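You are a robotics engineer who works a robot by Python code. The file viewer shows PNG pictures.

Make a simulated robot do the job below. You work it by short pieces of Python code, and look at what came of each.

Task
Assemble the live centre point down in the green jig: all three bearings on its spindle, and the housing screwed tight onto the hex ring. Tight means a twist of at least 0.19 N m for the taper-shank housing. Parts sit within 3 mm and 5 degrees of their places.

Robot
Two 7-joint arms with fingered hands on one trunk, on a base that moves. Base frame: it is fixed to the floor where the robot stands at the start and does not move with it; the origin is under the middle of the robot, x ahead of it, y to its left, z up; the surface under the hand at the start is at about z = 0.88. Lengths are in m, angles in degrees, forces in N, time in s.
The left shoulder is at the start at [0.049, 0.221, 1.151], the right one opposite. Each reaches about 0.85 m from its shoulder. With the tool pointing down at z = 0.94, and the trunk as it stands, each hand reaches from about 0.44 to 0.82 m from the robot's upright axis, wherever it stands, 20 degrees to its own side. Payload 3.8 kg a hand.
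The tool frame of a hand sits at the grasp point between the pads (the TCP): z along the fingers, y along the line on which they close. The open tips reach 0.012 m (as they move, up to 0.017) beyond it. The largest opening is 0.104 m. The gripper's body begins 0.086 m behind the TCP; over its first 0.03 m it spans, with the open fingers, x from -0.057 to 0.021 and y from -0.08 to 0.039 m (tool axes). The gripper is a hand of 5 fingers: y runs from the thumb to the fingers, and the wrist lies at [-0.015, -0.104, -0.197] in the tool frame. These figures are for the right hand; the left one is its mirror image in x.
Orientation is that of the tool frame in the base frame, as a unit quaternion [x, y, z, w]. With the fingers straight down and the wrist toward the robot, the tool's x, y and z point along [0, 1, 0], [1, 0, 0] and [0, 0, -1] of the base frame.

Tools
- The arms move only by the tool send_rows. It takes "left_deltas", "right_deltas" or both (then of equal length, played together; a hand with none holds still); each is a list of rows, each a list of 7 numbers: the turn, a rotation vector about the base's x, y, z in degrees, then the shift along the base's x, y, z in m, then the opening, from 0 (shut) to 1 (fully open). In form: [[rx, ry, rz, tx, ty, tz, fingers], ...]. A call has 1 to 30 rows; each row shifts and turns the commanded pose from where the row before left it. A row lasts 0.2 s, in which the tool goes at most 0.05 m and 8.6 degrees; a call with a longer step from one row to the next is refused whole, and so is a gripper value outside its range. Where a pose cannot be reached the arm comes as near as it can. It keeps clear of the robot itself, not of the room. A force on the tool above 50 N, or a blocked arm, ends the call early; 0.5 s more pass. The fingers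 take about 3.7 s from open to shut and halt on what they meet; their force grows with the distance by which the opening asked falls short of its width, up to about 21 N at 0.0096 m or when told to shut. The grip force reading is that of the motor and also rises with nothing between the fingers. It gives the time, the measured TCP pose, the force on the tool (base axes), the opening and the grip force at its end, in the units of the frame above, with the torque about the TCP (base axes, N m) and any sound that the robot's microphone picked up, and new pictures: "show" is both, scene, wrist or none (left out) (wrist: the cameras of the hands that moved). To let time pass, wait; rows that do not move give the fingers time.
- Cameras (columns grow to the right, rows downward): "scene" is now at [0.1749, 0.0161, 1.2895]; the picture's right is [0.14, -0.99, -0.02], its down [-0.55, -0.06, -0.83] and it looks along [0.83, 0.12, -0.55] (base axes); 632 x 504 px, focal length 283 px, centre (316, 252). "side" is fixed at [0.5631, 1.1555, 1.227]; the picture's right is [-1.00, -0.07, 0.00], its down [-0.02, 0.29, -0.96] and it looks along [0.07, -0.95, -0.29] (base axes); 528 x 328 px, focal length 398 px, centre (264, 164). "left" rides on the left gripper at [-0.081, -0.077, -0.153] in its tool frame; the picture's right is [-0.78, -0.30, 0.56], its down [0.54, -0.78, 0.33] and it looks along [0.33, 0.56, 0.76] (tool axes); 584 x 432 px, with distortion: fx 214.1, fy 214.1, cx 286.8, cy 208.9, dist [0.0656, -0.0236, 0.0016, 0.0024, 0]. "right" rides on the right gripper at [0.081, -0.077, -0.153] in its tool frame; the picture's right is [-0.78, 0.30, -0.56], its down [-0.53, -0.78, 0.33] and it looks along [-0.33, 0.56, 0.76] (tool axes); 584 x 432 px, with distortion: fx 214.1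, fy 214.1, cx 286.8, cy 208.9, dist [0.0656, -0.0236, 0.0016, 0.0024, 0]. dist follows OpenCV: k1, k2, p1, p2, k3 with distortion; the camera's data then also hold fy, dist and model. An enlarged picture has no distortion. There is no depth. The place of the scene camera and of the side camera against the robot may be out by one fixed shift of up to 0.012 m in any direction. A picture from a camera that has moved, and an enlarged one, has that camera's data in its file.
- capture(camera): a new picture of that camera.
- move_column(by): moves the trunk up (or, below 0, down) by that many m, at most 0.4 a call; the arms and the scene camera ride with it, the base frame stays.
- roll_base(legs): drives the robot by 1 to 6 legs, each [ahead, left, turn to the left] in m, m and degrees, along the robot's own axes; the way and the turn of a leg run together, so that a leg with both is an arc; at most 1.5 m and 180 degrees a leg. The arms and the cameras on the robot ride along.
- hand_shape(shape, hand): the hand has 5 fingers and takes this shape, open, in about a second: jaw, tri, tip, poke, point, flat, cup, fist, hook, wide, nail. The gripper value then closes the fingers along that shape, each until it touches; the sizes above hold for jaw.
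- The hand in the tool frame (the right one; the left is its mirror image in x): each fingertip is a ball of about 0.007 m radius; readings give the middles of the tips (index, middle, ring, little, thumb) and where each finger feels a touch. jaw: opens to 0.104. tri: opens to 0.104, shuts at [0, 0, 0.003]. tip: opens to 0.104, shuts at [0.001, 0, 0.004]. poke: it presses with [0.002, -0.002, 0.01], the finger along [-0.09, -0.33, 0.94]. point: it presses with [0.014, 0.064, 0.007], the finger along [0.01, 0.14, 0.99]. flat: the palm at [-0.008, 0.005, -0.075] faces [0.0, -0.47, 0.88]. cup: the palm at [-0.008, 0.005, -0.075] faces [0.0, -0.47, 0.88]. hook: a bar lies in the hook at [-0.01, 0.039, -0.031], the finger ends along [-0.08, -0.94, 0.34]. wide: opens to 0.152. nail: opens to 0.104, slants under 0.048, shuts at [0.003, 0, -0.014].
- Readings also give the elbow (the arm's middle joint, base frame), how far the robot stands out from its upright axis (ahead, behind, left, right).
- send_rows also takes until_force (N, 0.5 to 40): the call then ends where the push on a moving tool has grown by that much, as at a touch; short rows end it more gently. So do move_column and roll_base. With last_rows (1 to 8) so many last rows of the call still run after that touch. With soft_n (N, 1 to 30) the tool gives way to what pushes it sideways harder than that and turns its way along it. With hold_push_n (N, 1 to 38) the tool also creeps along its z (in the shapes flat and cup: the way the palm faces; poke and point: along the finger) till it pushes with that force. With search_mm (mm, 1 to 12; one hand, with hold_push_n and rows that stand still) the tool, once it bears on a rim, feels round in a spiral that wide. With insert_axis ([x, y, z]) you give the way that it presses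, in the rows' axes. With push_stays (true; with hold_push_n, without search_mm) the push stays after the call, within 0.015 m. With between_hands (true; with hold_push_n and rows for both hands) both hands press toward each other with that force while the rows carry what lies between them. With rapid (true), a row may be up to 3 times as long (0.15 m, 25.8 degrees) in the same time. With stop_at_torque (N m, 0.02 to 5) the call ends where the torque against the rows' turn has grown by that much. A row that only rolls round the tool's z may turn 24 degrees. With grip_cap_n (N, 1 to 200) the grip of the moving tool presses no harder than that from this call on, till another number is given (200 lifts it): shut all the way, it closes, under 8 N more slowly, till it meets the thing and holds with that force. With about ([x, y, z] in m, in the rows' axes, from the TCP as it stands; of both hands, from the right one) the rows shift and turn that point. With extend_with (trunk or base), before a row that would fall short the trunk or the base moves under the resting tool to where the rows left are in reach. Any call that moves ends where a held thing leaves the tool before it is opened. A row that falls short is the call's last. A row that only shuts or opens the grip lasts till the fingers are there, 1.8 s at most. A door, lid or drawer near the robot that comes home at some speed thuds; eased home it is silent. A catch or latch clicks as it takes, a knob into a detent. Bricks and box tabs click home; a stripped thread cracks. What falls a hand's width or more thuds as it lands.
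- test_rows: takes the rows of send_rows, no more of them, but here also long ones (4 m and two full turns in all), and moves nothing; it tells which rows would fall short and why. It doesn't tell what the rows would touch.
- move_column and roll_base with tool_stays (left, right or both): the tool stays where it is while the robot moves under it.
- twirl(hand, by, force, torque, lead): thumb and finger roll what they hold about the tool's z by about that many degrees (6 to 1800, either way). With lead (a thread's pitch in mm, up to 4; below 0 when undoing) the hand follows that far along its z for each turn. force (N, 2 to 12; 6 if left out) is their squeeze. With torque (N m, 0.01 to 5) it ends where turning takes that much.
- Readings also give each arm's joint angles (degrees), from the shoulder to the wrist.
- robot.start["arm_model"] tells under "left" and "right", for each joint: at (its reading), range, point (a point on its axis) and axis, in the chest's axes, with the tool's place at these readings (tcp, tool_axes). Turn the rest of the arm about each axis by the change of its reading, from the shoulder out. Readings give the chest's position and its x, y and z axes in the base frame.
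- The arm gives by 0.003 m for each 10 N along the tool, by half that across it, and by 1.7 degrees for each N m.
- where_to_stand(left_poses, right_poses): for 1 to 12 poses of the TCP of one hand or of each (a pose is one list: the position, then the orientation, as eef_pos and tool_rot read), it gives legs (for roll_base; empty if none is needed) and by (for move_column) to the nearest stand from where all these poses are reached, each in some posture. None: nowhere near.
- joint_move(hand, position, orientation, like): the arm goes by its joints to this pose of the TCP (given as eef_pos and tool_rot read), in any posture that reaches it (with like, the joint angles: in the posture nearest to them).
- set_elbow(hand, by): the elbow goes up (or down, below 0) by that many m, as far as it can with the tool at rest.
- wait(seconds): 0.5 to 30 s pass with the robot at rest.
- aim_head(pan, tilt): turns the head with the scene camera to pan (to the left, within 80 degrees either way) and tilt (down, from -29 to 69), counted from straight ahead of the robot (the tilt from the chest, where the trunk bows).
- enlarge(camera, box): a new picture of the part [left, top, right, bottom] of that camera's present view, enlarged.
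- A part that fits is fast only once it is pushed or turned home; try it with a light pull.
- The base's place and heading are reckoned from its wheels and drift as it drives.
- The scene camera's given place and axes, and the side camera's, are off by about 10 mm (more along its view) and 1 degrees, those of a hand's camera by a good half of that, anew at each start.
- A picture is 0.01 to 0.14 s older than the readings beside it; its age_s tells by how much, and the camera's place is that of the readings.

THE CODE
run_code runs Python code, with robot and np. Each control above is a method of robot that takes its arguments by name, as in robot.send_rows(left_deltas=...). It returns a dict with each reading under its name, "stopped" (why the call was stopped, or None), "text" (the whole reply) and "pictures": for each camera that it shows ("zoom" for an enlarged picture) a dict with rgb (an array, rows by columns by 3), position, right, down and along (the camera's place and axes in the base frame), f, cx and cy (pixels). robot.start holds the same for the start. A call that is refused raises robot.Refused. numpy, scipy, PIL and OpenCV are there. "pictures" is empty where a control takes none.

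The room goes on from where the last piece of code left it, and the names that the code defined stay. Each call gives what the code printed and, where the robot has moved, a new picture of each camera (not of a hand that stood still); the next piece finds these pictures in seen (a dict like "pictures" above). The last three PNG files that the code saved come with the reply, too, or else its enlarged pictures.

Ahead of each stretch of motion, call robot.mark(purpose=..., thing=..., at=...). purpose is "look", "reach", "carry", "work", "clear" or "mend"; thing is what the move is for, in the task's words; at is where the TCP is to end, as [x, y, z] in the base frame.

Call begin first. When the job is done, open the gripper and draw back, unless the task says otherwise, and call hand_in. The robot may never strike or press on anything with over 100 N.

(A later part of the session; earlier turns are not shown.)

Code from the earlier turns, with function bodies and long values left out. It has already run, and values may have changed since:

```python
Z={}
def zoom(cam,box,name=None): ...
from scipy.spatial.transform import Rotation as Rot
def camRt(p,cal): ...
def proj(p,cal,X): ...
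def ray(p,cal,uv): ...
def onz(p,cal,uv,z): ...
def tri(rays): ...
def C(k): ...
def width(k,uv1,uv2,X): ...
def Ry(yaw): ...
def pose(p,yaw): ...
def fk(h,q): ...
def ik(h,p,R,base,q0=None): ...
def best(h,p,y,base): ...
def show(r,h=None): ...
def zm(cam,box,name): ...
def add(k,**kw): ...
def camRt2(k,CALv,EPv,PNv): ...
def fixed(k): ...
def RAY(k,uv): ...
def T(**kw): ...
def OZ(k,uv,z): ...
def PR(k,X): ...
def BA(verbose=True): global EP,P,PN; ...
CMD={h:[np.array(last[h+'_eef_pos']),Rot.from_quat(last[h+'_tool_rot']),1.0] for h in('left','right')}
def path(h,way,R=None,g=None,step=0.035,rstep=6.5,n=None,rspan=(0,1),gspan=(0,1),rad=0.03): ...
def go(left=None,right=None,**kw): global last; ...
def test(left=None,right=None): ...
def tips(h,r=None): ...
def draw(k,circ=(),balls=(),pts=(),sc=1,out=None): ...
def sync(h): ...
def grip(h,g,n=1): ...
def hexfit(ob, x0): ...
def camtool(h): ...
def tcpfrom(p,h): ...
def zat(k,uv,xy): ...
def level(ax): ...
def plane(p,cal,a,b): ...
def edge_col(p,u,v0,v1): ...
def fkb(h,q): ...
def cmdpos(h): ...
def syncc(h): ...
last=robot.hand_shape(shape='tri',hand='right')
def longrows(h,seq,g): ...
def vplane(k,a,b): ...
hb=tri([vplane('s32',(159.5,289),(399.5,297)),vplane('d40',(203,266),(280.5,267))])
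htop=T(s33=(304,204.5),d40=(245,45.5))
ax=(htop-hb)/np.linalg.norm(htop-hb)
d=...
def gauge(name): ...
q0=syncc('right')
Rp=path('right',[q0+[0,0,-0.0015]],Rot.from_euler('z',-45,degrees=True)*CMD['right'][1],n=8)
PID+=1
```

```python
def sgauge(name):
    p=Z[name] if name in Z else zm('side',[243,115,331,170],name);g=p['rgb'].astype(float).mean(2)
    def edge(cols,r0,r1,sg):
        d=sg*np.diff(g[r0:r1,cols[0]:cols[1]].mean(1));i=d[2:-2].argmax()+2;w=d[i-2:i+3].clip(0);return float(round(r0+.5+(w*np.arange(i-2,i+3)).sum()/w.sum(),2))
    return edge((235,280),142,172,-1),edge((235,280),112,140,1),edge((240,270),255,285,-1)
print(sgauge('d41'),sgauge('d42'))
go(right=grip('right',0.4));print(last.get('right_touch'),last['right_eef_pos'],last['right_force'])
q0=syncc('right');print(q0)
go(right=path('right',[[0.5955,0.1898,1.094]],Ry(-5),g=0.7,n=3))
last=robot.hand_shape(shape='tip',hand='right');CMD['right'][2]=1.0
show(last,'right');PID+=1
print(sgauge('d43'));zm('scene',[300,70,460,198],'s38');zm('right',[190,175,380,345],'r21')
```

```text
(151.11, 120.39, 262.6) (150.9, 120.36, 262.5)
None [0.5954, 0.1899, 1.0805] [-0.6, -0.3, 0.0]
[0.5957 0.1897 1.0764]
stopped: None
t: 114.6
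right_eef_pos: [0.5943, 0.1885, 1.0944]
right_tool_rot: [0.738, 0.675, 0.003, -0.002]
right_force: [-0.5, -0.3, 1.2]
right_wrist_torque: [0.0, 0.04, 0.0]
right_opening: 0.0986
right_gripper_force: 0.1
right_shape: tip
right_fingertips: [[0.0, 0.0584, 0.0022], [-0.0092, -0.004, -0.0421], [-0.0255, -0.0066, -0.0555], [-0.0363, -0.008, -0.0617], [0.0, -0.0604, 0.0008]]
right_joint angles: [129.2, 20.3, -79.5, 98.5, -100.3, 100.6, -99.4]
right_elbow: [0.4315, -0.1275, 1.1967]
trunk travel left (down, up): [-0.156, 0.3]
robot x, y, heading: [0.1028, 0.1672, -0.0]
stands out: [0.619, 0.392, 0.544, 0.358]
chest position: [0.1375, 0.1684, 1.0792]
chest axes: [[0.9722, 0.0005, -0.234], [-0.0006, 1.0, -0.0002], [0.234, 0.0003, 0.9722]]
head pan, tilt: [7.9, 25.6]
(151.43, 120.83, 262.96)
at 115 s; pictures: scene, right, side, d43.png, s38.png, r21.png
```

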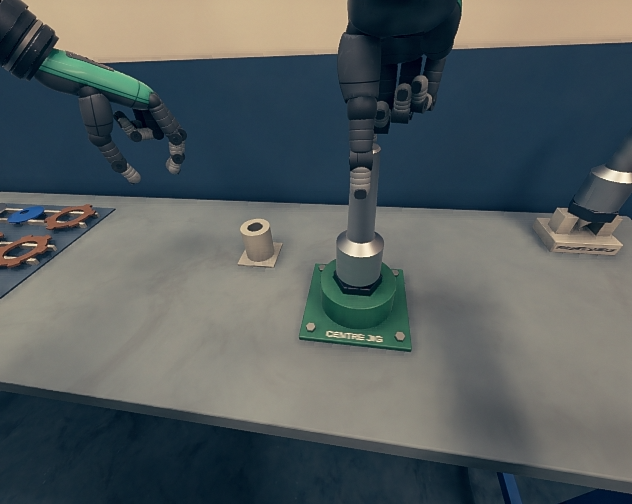

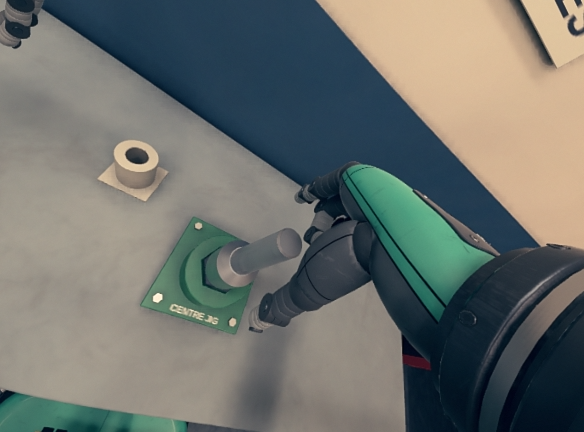

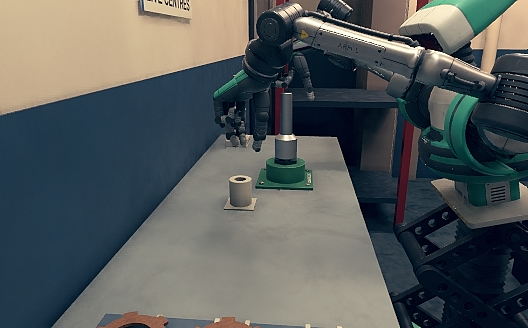

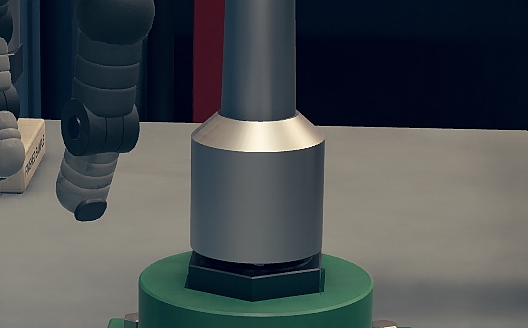

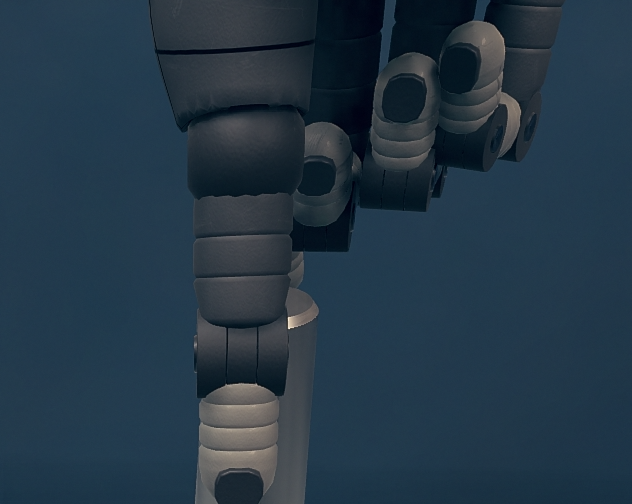

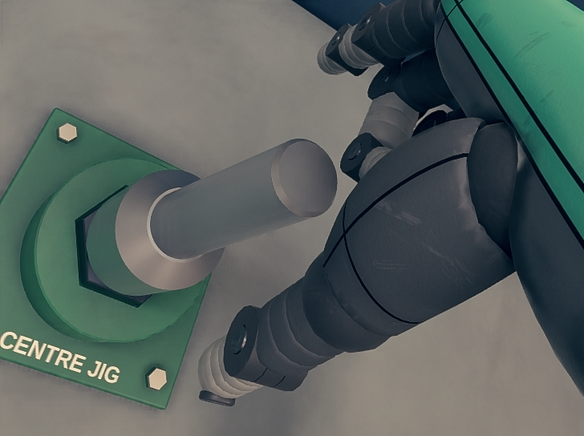

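```python
h2=OZ('r21',(308,176.5),1.104);print(h2,last['right_eef_pos'],cmdpos('right'))
if np.linalg.norm(h2[:2]-np.array(last['right_eef_pos'][:2]))<0.003:
    last=robot.twirl(hand='right',by=360,force=10,torque=0.15,lead=1.5)
    show(last,'right');PID+=1
print(sgauge('d44'));zm('scene',[290,110,440,310],'s39');zm('right',[190,175,380,345],'r22')
```

```text
[0.5947 0.1897 1.104 ] [0.5943, 0.1885, 1.0944] [0.5954 0.1898 1.094 ]
stopped: None
t: 137.7
right_eef_pos: [0.5958, 0.1898, 1.0926]
right_tool_rot: [0.738, 0.675, 0.002, -0.001]
right_force: [0.4, -0.7, 0.3]
right_mean force: [0.39, -0.26, 0.01]
right_wrist_torque: [-0.03, 0.03, 0.02]
right_opening: 0.0314
right_gripper_force: 0.0
right_shape: tip
right_fingertips: [[0.0052, 0.0215, 0.0036], [-0.0092, -0.0031, -0.0517], [-0.0256, -0.0067, -0.0592], [-0.0367, -0.0069, -0.0652], [-0.0046, -0.0228, 0.0032]]
right_joint angles: [129.1, 20.3, -79.7, 98.6, -100.4, 100.5, -99.3]
right_elbow: [0.4298, -0.1265, 1.1973]
trunk travel left (down, up): [-0.156, 0.3]
robot x, y, heading: [0.1028, 0.1672, -0.0]
stands out: [0.619, 0.392, 0.544, 0.358]
chest position: [0.1376, 0.1683, 1.0792]
chest axes: [[0.9722, 0.0005, -0.2342], [-0.0005, 1.0, -0.0001], [0.2342, 0.0002, 0.9722]]
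head pan, tilt: [7.9, 25.6]
fingers rolled: 359.0
strokes: 9
(156.4, 125.68, 267.81)
at 138 s; pictures: scene, right, side, d44.png, s39.png, r22.png
```

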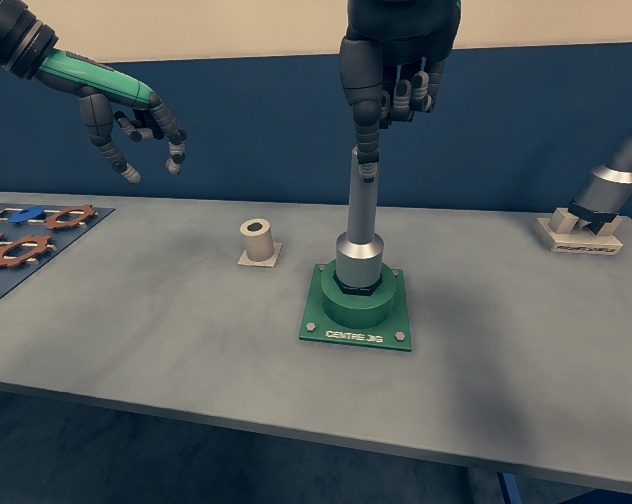

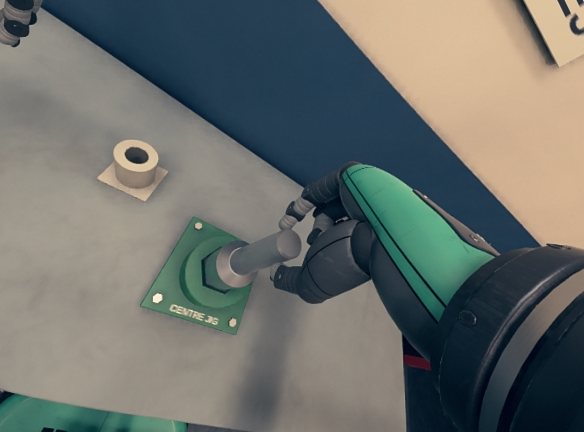

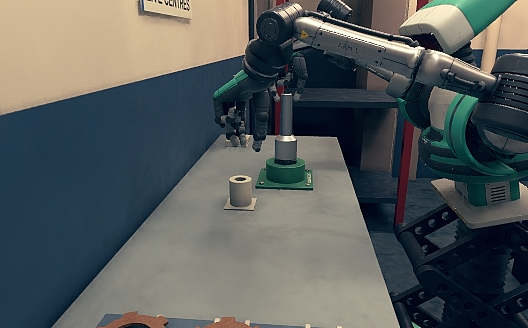

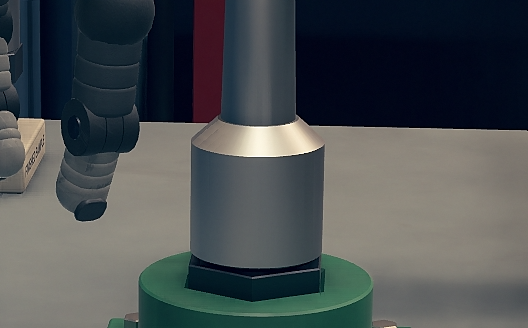

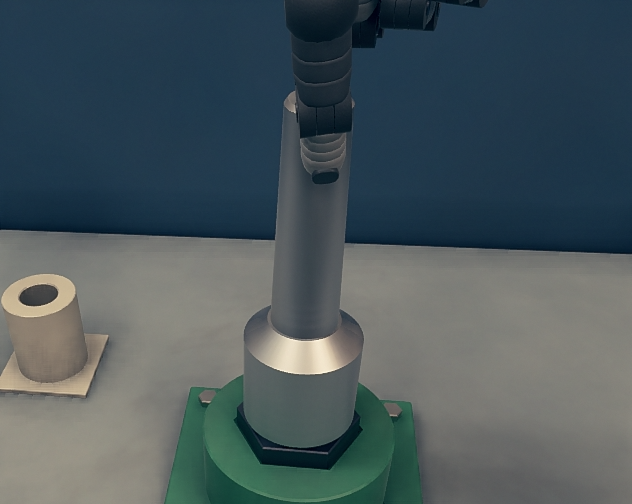

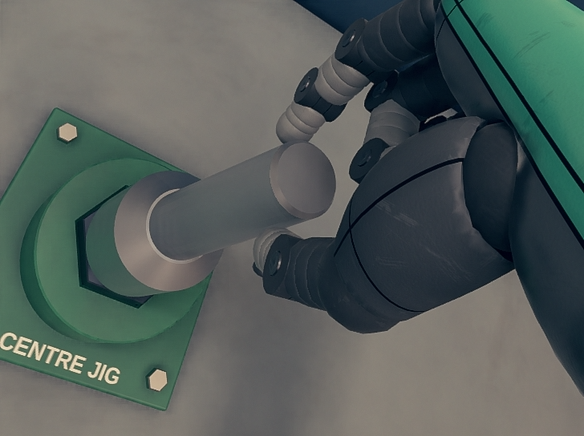

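```python
last=robot.twirl(hand='right',by=720,force=10,torque=0.15,lead=2.0)
show(last,'right');PID+=1
print(sgauge('d45'));zm('scene',[305,205,425,301],'s40');zm('right',[190,175,380,345],'r23')
```

```text
stopped: the twist at the wrist rose to the torque asked for
t: 177.1
right_eef_pos: [0.5951, 0.1902, 1.0898]
right_tool_rot: [0.944, 0.33, 0.003, -0.001]
right_force: [0.9, 0.5, 0.1]
right_mean force: [0.6, -0.14, -0.04]
right_wrist_torque: [0.02, 0.0, 0.0]
right_opening: 0.0314
right_gripper_force: 0.1
right_shape: tip
right_fingertips: [[0.0009, 0.0218, 0.0037], [-0.009, -0.0035, -0.0496], [-0.0247, -0.008, -0.0575], [-0.0364, -0.0093, -0.064], [-0.0007, -0.024, 0.0029]]
right_joint angles: [139.1, 4.6, -93.3, 79.9, -87.4, 116.3, -61.7]
right_elbow: [0.4167, -0.0484, 1.2386]
trunk travel left (down, up): [-0.156, 0.301]
robot x, y, heading: [0.1028, 0.1672, -0.0]
stands out: [0.619, 0.392, 0.544, 0.334]
chest position: [0.1377, 0.1683, 1.0791]
chest axes: [[0.9722, 0.0005, -0.2343], [-0.0005, 1.0, -0.0001], [0.2343, 0.0003, 0.9722]]
head pan, tilt: [7.9, 25.6]
fingers rolled: 450.0
strokes: 13
stopped: the twist at the wrist rose to the torque asked for
(161.45, 130.8, 272.5)
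at 177 s; pictures: scene, right, side, d45.png, s40.png, r23.png
```

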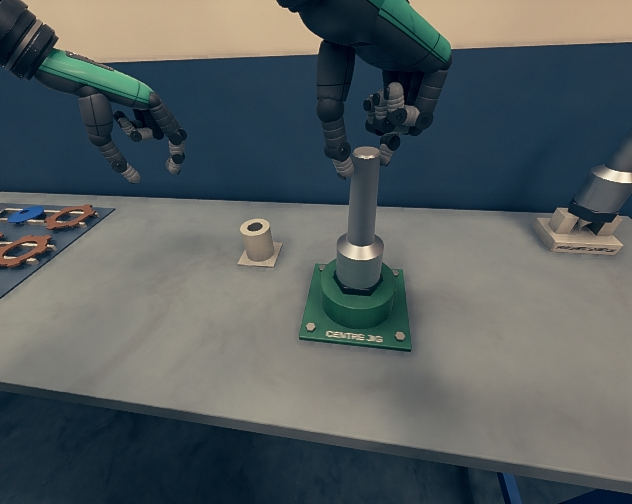

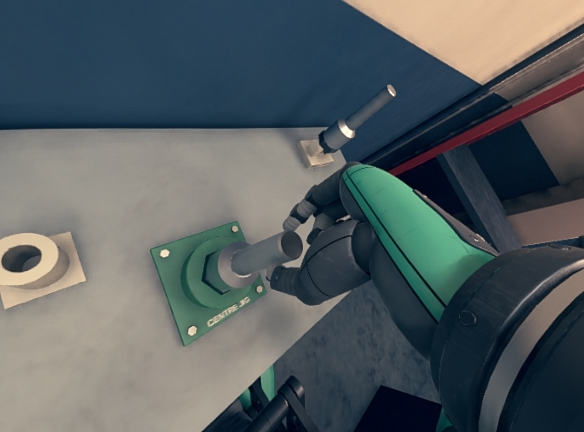

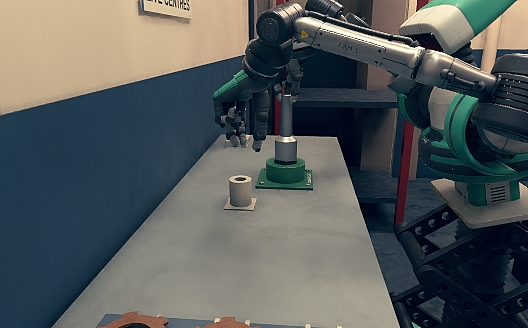

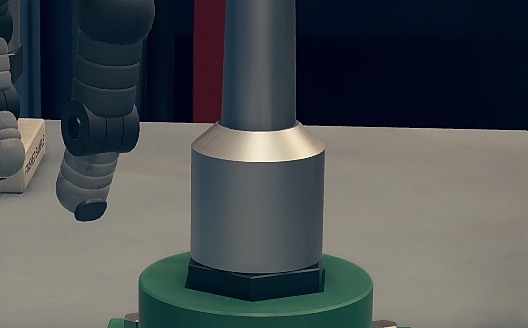

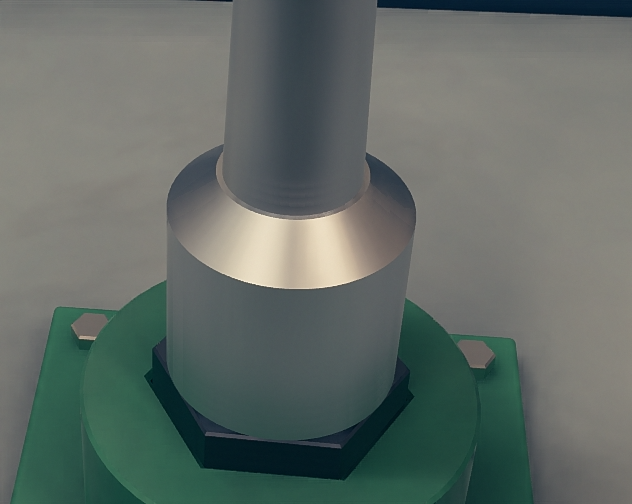

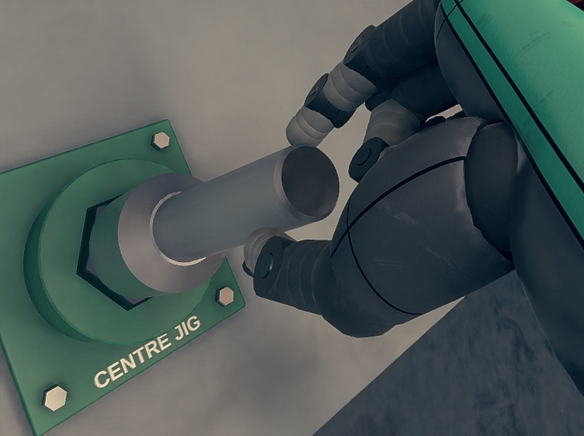

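```python
CMD['right']=[np.array(last['right_eef_pos']),Rot.from_quat(last['right_tool_rot']),0.31]
q0=syncc('right');print(q0)
robot.mark(purpose='reach',thing='housing',at=[0.5955,0.1898,1.072])
go(right=path('right',[[0.5955,0.1898,1.112]],Ry(-10),g=0.9,n=8,rspan=(0.05,1)));print(last['stopped'],last['right_eef_pos'],last['right_tool_rot'])
last=robot.hand_shape(shape='tri',hand='right');CMD['right'][2]=1.0
CMD['right'][1]=Rot.from_quat(last['right_tool_rot']);syncc('right')
go(right=path('right',[[0.5955,0.1898,1.072]],Ry(25),g=0.42,n=9));show(last,'right');PID+=1
zm('scene',[300,110,460,238],'s41');zm('right',[190,175,380,345],'r24');print(sgauge('d46'))
```

```text
[0.596  0.1896 1.091 ]
None [0.5942, 0.1887, 1.1106] [0.765, 0.644, 0.002, -0.001]
stopped: None
t: 182.3
right_eef_pos: [0.5946, 0.1914, 1.0705]
right_tool_rot: [0.538, 0.843, 0.001, 0.005]
right_force: [0.1, 0.3, 0.4]
right_wrist_torque: [-0.01, 0.02, 0.0]
right_opening: 0.0436
right_gripper_force: 0.1
right_shape: tri
right_fingertips: [[0.0079, 0.029, 0.0044], [-0.0089, 0.0295, 0.0047], [-0.0245, -0.0066, -0.0561], [-0.0359, -0.0093, -0.062], [-0.0002, -0.0303, 0.0028]]
right_joint angles: [135.4, 30.2, -90.5, 104.6, -89.0, 74.7, -126.6]
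right_elbow: [0.4043, -0.1704, 1.212]
right joints allow a turn about the tool's z of: [110.0, -30.0]
trunk travel left (down, up): [-0.156, 0.301]
robot x, y, heading: [0.1028, 0.1672, -0.0]
stands out: [0.619, 0.392, 0.544, 0.401]
chest position: [0.1379, 0.1684, 1.0788]
chest axes: [[0.972, 0.0004, -0.2348], [-0.0005, 1.0, -0.0002], [0.2348, 0.0003, 0.972]]
head pan, tilt: [7.9, 25.6]
(161.41, 130.76, 272.5)
at 182 s; pictures: scene, right, side, s41.png, r24.png, d46.png
```

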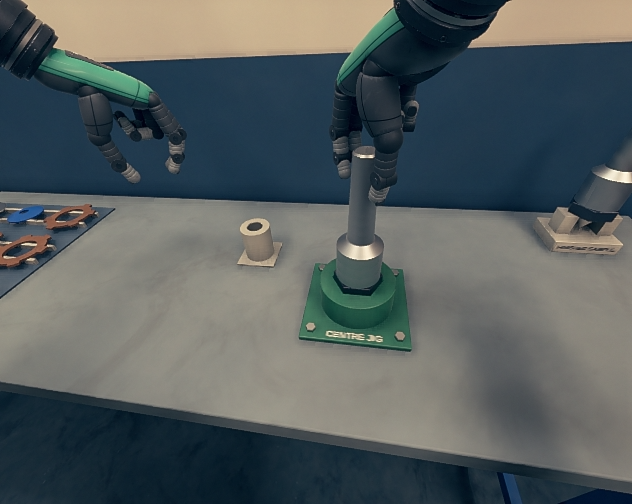

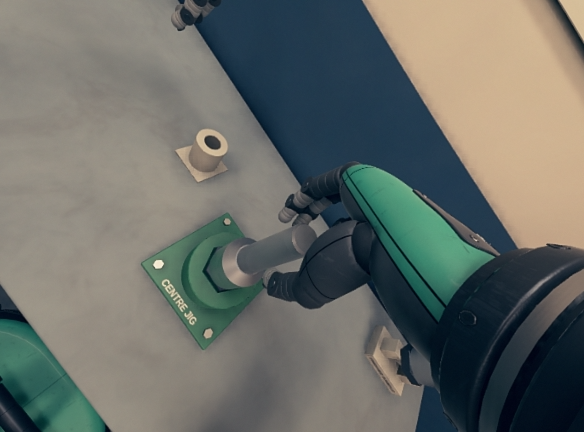

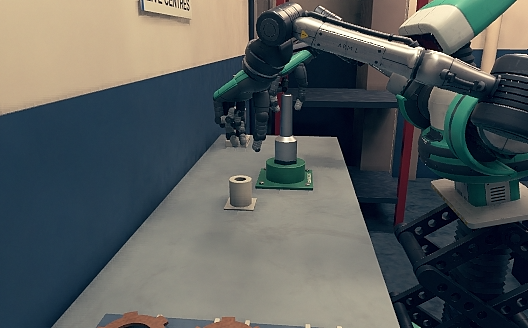

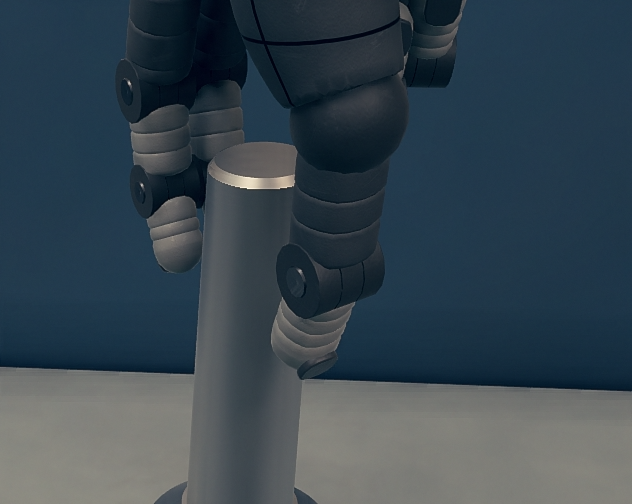

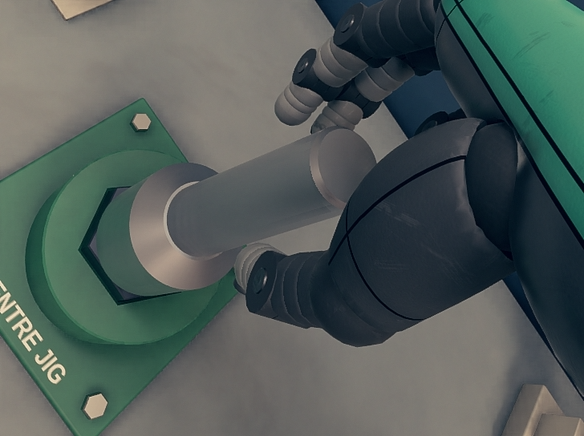

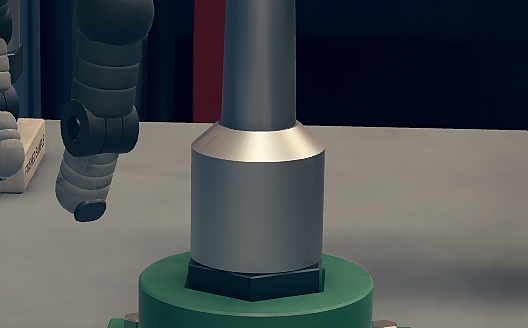

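```python
robot.mark(purpose='work',thing='housing',at=[0.5955,0.1895,1.0715])
go(right=grip('right',0),grip_cap_n=200)
print(last['right_eef_pos'],last['right_force'],last['right_wrist_torque'],last['right_gripper_force'],last.get('right_touch'))
if last['right_gripper_force']>17:
    last=robot.send_rows(right_deltas=[[0,0,-1.5,0,0,-0.00001,0]]*30,stop_at_torque=0.27)
show(last,'right');PID+=1
def yaw(h='right'):
    y=Rot.from_quat(last[h+'_tool_rot']).apply([0,1,0]);return np.degrees(np.arctan2(y[1],y[0]))
print(yaw(),sgauge('d47'));zm('scene',[305,205,425,301],'s42');zm('right',[190,175,380,345],'r25')
```

```text
[0.5946, 0.1914, 1.0702] [1.1, 0.5, 0.5] [0.01, -0.03, 0.01] 19.5 [[0.0079, 0.0111, 0.0048], [-0.0077, 0.0125, 0.0041], None, None, [-0.0005, -0.014, 0.0031]]
stopped: stopped in row 12 (right hand): the torque grew by the amount asked; the commanded pose is now the measured one
t: 188.0
right_eef_pos: [0.5943, 0.1913, 1.0701]
right_tool_rot: [0.647, 0.762, 0.003, 0.004]
right_force: [-0.6, 3.5, 0.6]
right_wrist_torque: [0.02, 0.01, 0.23]
right_opening: 0.0169
right_gripper_force: 21.6
right_shape: tri
right_fingertips: [[0.0089, 0.0125, 0.004], [-0.0092, 0.0159, 0.0029], [-0.0253, -0.0038, -0.0659], [-0.0368, -0.0047, -0.0704], [0.0028, -0.0191, 0.003]]
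right_touch: [[0.0065, 0.0105, 0.0042], [-0.0063, 0.0121, 0.0026], -, -, [0.0004, -0.0135, 0.0028]]
right_joint angles: [138.4, 26.0, -92.8, 103.9, -91.7, 81.3, -109.6]
right_elbow: [0.4023, -0.158, 1.2251]
right joints allow a turn about the tool's z of: [100.0, -50.0]
trunk travel left (down, up): [-0.155, 0.301]
robot x, y, heading: [0.1028, 0.1672, -0.0]
stands out: [0.619, 0.392, 0.544, 0.38]
chest position: [0.1377, 0.1687, 1.0788]
chest axes: [[0.9721, 0.0005, -0.2346], [-0.0006, 1.0, -0.0005], [0.2346, 0.0006, 0.9721]]
head pan, tilt: [7.9, 25.6]
stopped in row 12 (right hand): the torque grew by the amount asked; the commanded pose is now the measured one
9.332687186730137 (161.42, 130.79, 272.54)
at 188 s; pictures: scene, right, side, d47.png, s42.png, r25.png
```

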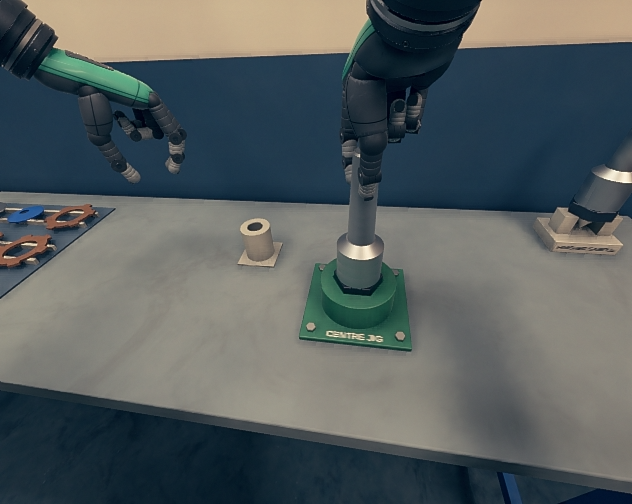

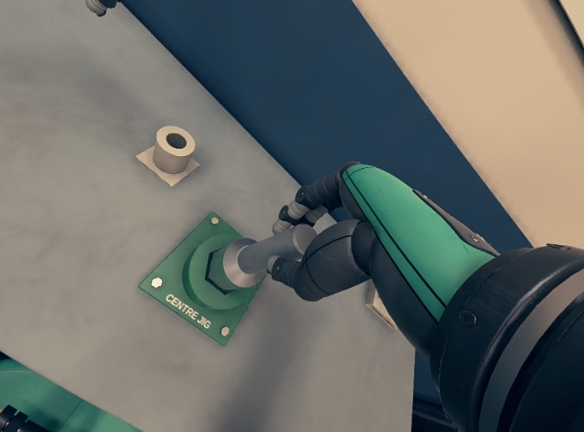

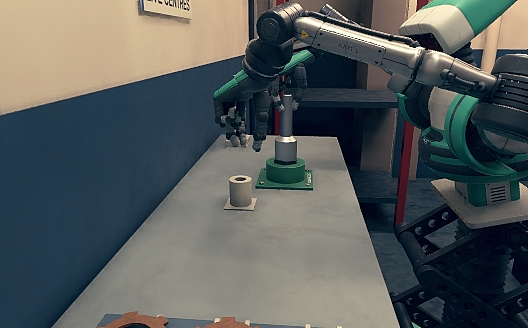

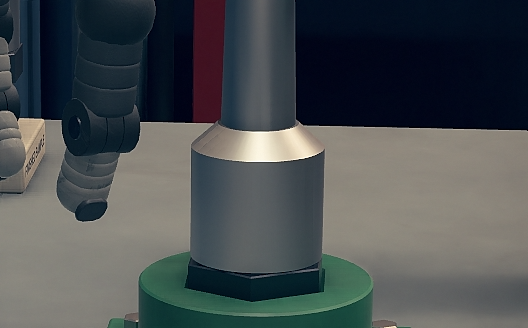

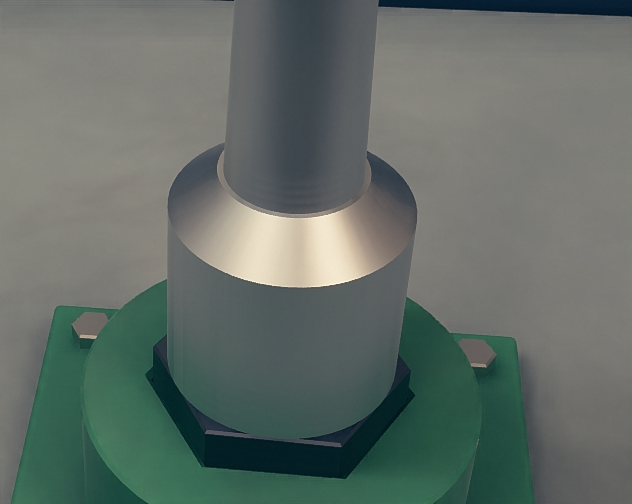

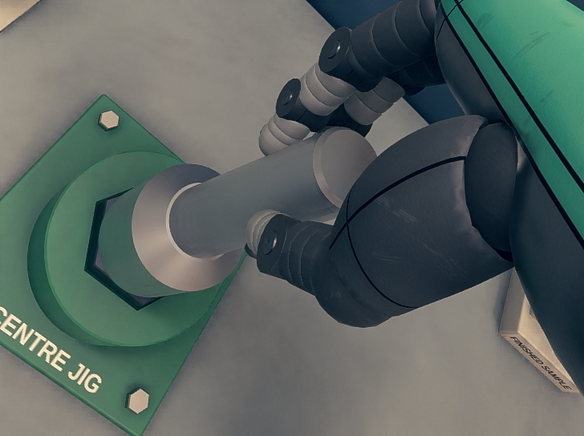

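```python
last=robot.send_rows(right_deltas=[[0,0,-0.9,0,0,0,0]]*4,stop_at_torque=0.1)
show(last,'right');print(yaw());PID+=1
print(sgauge('d48'))
```

```text
stopped: None
t: 189.6
right_eef_pos: [0.5942, 0.1917, 1.0702]
right_tool_rot: [0.67, 0.743, 0.001, 0.003]
right_force: [0.2, 3.8, 1.1]
right_wrist_torque: [0.01, -0.02, 0.25]
right_opening: 0.017
right_gripper_force: 21.4
right_shape: tri
right_fingertips: [[0.0089, 0.0125, 0.004], [-0.0092, 0.0159, 0.0029], [-0.0253, -0.0038, -0.0659], [-0.0368, -0.0047, -0.0704], [0.0008, -0.018, 0.003]]
right_touch: [[0.0074, 0.01, 0.0048], [-0.0069, 0.0129, 0.0032], -, -, [0.0012, -0.0137, 0.0039]]
right_joint angles: [139.0, 24.9, -93.2, 103.3, -91.7, 83.1, -106.1]
right_elbow: [0.405, -0.1491, 1.2278]
right joints allow a turn about the tool's z of: [90.0, -50.0]
trunk travel left (down, up): [-0.155, 0.301]
robot x, y, heading: [0.1028, 0.1672, -0.0]
stands out: [0.619, 0.392, 0.545, 0.374]
chest position: [0.1366, 0.1687, 1.0774]
chest axes: [[0.972, 0.0004, -0.235], [-0.0006, 1.0, -0.0007], [0.235, 0.0008, 0.972]]
head pan, tilt: [7.9, 25.6]
5.915390577578317
(161.34, 130.63, 272.5)
at 190 s; pictures: scene, right, side, d48.png
```

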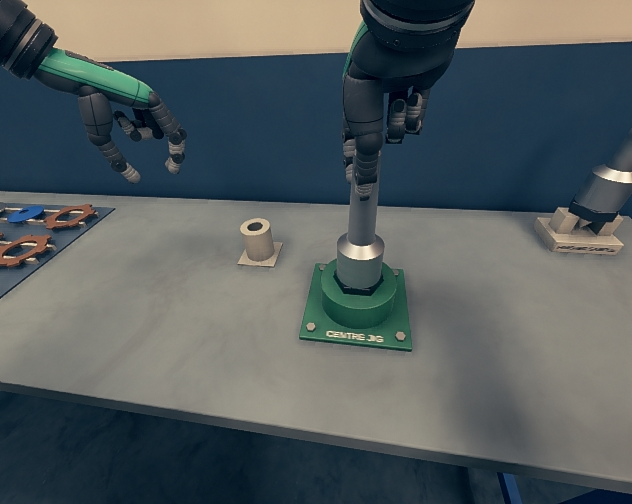

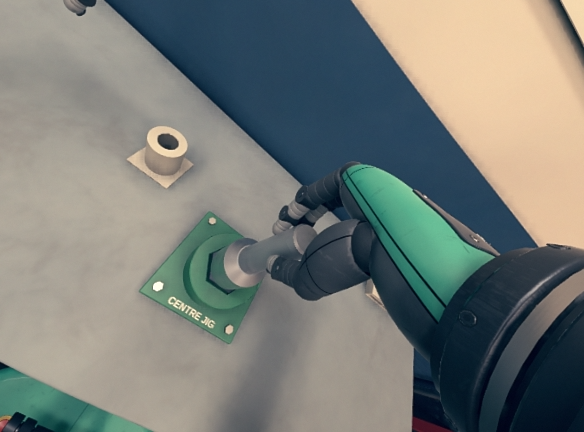

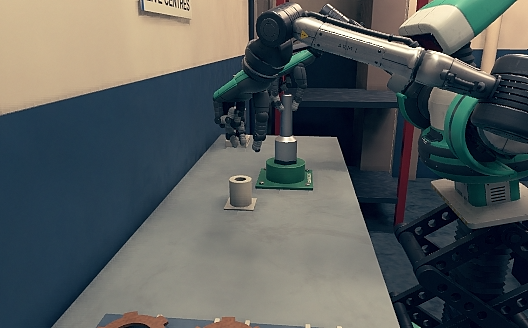

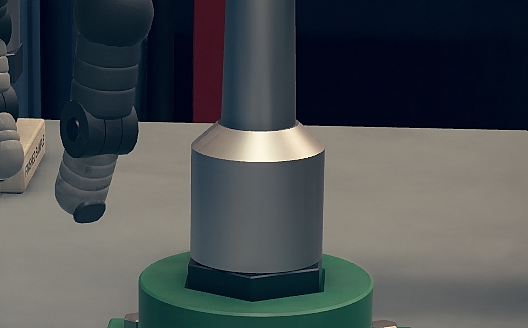

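```python
robot.mark(purpose='clear',thing='housing',at=[0.56,0.0,1.15])
CMD['right']=[np.array(last['right_eef_pos']),Rot.from_quat(last['right_tool_rot']),0]
go(right=grip('right',0.48));print(last['right_opening'],last.get('right_touch'),last['right_wrist_torque'])
q0=syncc('right')
Rp=path('right',[[q0[0],q0[1],1.16],[0.56,0.0,1.15]],g=1.0,step=0.03)
t=test(right=Rp)
if 'every row is in reach' in t and not last.get('right_touch'):
    go(right=Rp)
show(last);PID+=1
print(sgauge('d49'));zm('scene',[270,130,460,355],'s43');zm('left',[400,0,540,110],'l33')
```

```text
0.0509 None [0.01, 0.0, -0.01]
every row is in reach
right fingertips at the last pose, as now bent (base frame): [[0.591, 0.012, 1.146], [0.592, -0.006, 1.146], [0.555, -0.026, 1.206], [0.555, -0.038, 1.212], [0.527, -0.003, 1.147]]
stopped: None
t: 194.3
left_eef_pos: [0.6584, 0.4703, 1.0497]
left_tool_rot: [0.925, 0.379, -0.002, -0.001]
left_force: [0.0, -0.7, -0.4]
left_wrist_torque: [0.03, 0.03, 0.0]
left_opening: 0.0337
left_gripper_force: 0.0
left_shape: tri
left_fingertips: [[-0.0097, 0.0244, 0.0037], [0.009, 0.0241, 0.0039], [0.0249, -0.007, -0.0545], [0.0359, -0.0085, -0.0621], [0.0002, -0.0261, 0.0027]]
left_joint angles: [-35.6, 114.1, 67.0, 88.6, 120.8, -71.3, -24.3]
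left_elbow: [0.2887, 0.6439, 1.1542]
right_eef_pos: [0.5599, -0.0, 1.1507]
right_tool_rot: [0.673, 0.74, 0.003, 0.002]
right_force: [0.2, 0.7, 0.1]
right_wrist_torque: [0.01, 0.01, 0.0]
right_opening: 0.0963
right_gripper_force: 0.0
right_shape: tri
right_fingertips: [[0.0095, 0.0581, 0.0028], [-0.0091, 0.0592, 0.0045], [-0.0244, -0.0072, -0.0549], [-0.0364, -0.0075, -0.0615], [-0.0001, -0.0587, 0.0018]]
right_joint angles: [145.3, 56.4, -86.4, 112.4, -83.0, 93.2, -127.7]
right_elbow: [0.3129, -0.2801, 1.1979]
right joints allow a turn about the tool's z of: [90.0, -40.0]
trunk travel left (down, up): [-0.155, 0.301]
robot x, y, heading: [0.1028, 0.1672, -0.0]
stands out: [0.619, 0.392, 0.544, 0.515]
chest position: [0.1376, 0.1675, 1.0784]
chest axes: [[0.9723, 0.0005, -0.2338], [-0.0006, 1.0, -0.0001], [0.2338, 0.0002, 0.9723]]
head pan, tilt: [7.9, 25.6]
(161.42, 130.9, 272.56)
at 195 s; pictures: scene, right, side, d49.png, s43.png, l33.png
```

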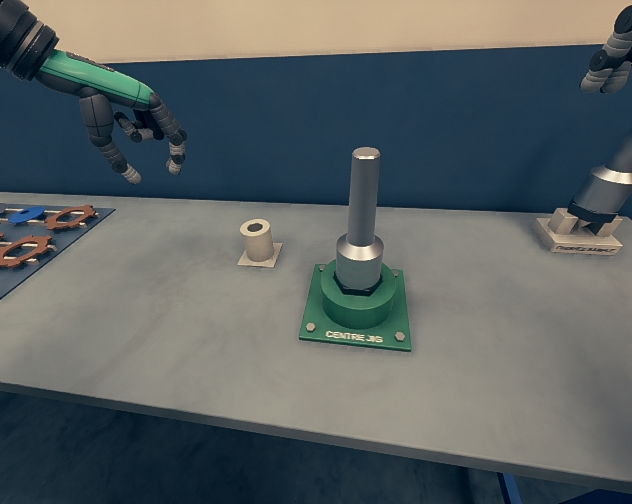

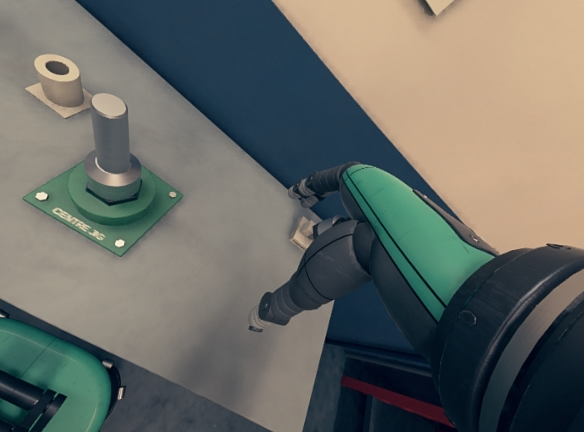

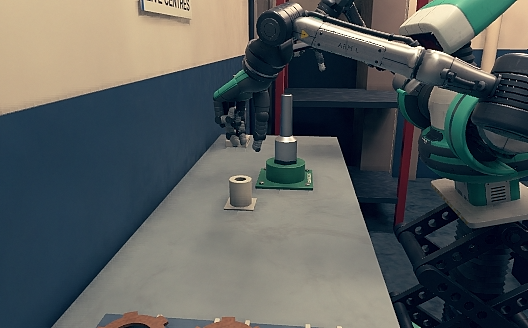

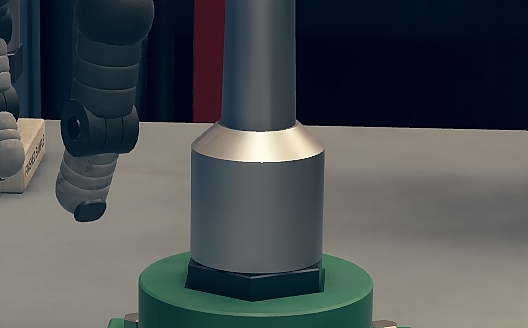

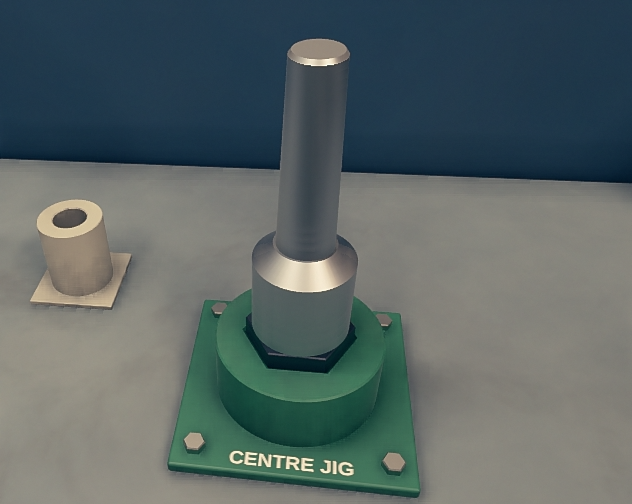

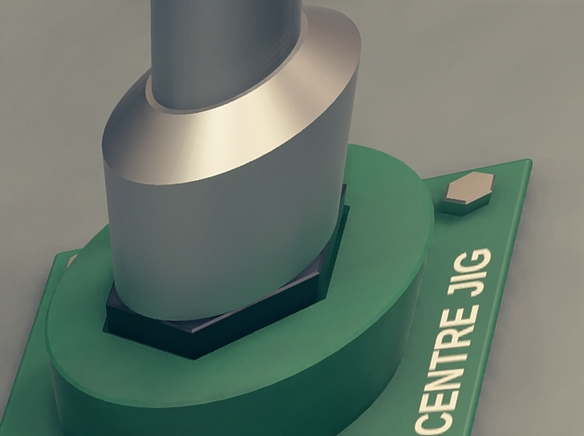

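Request:
hand_in()

```text
Handed in.
```

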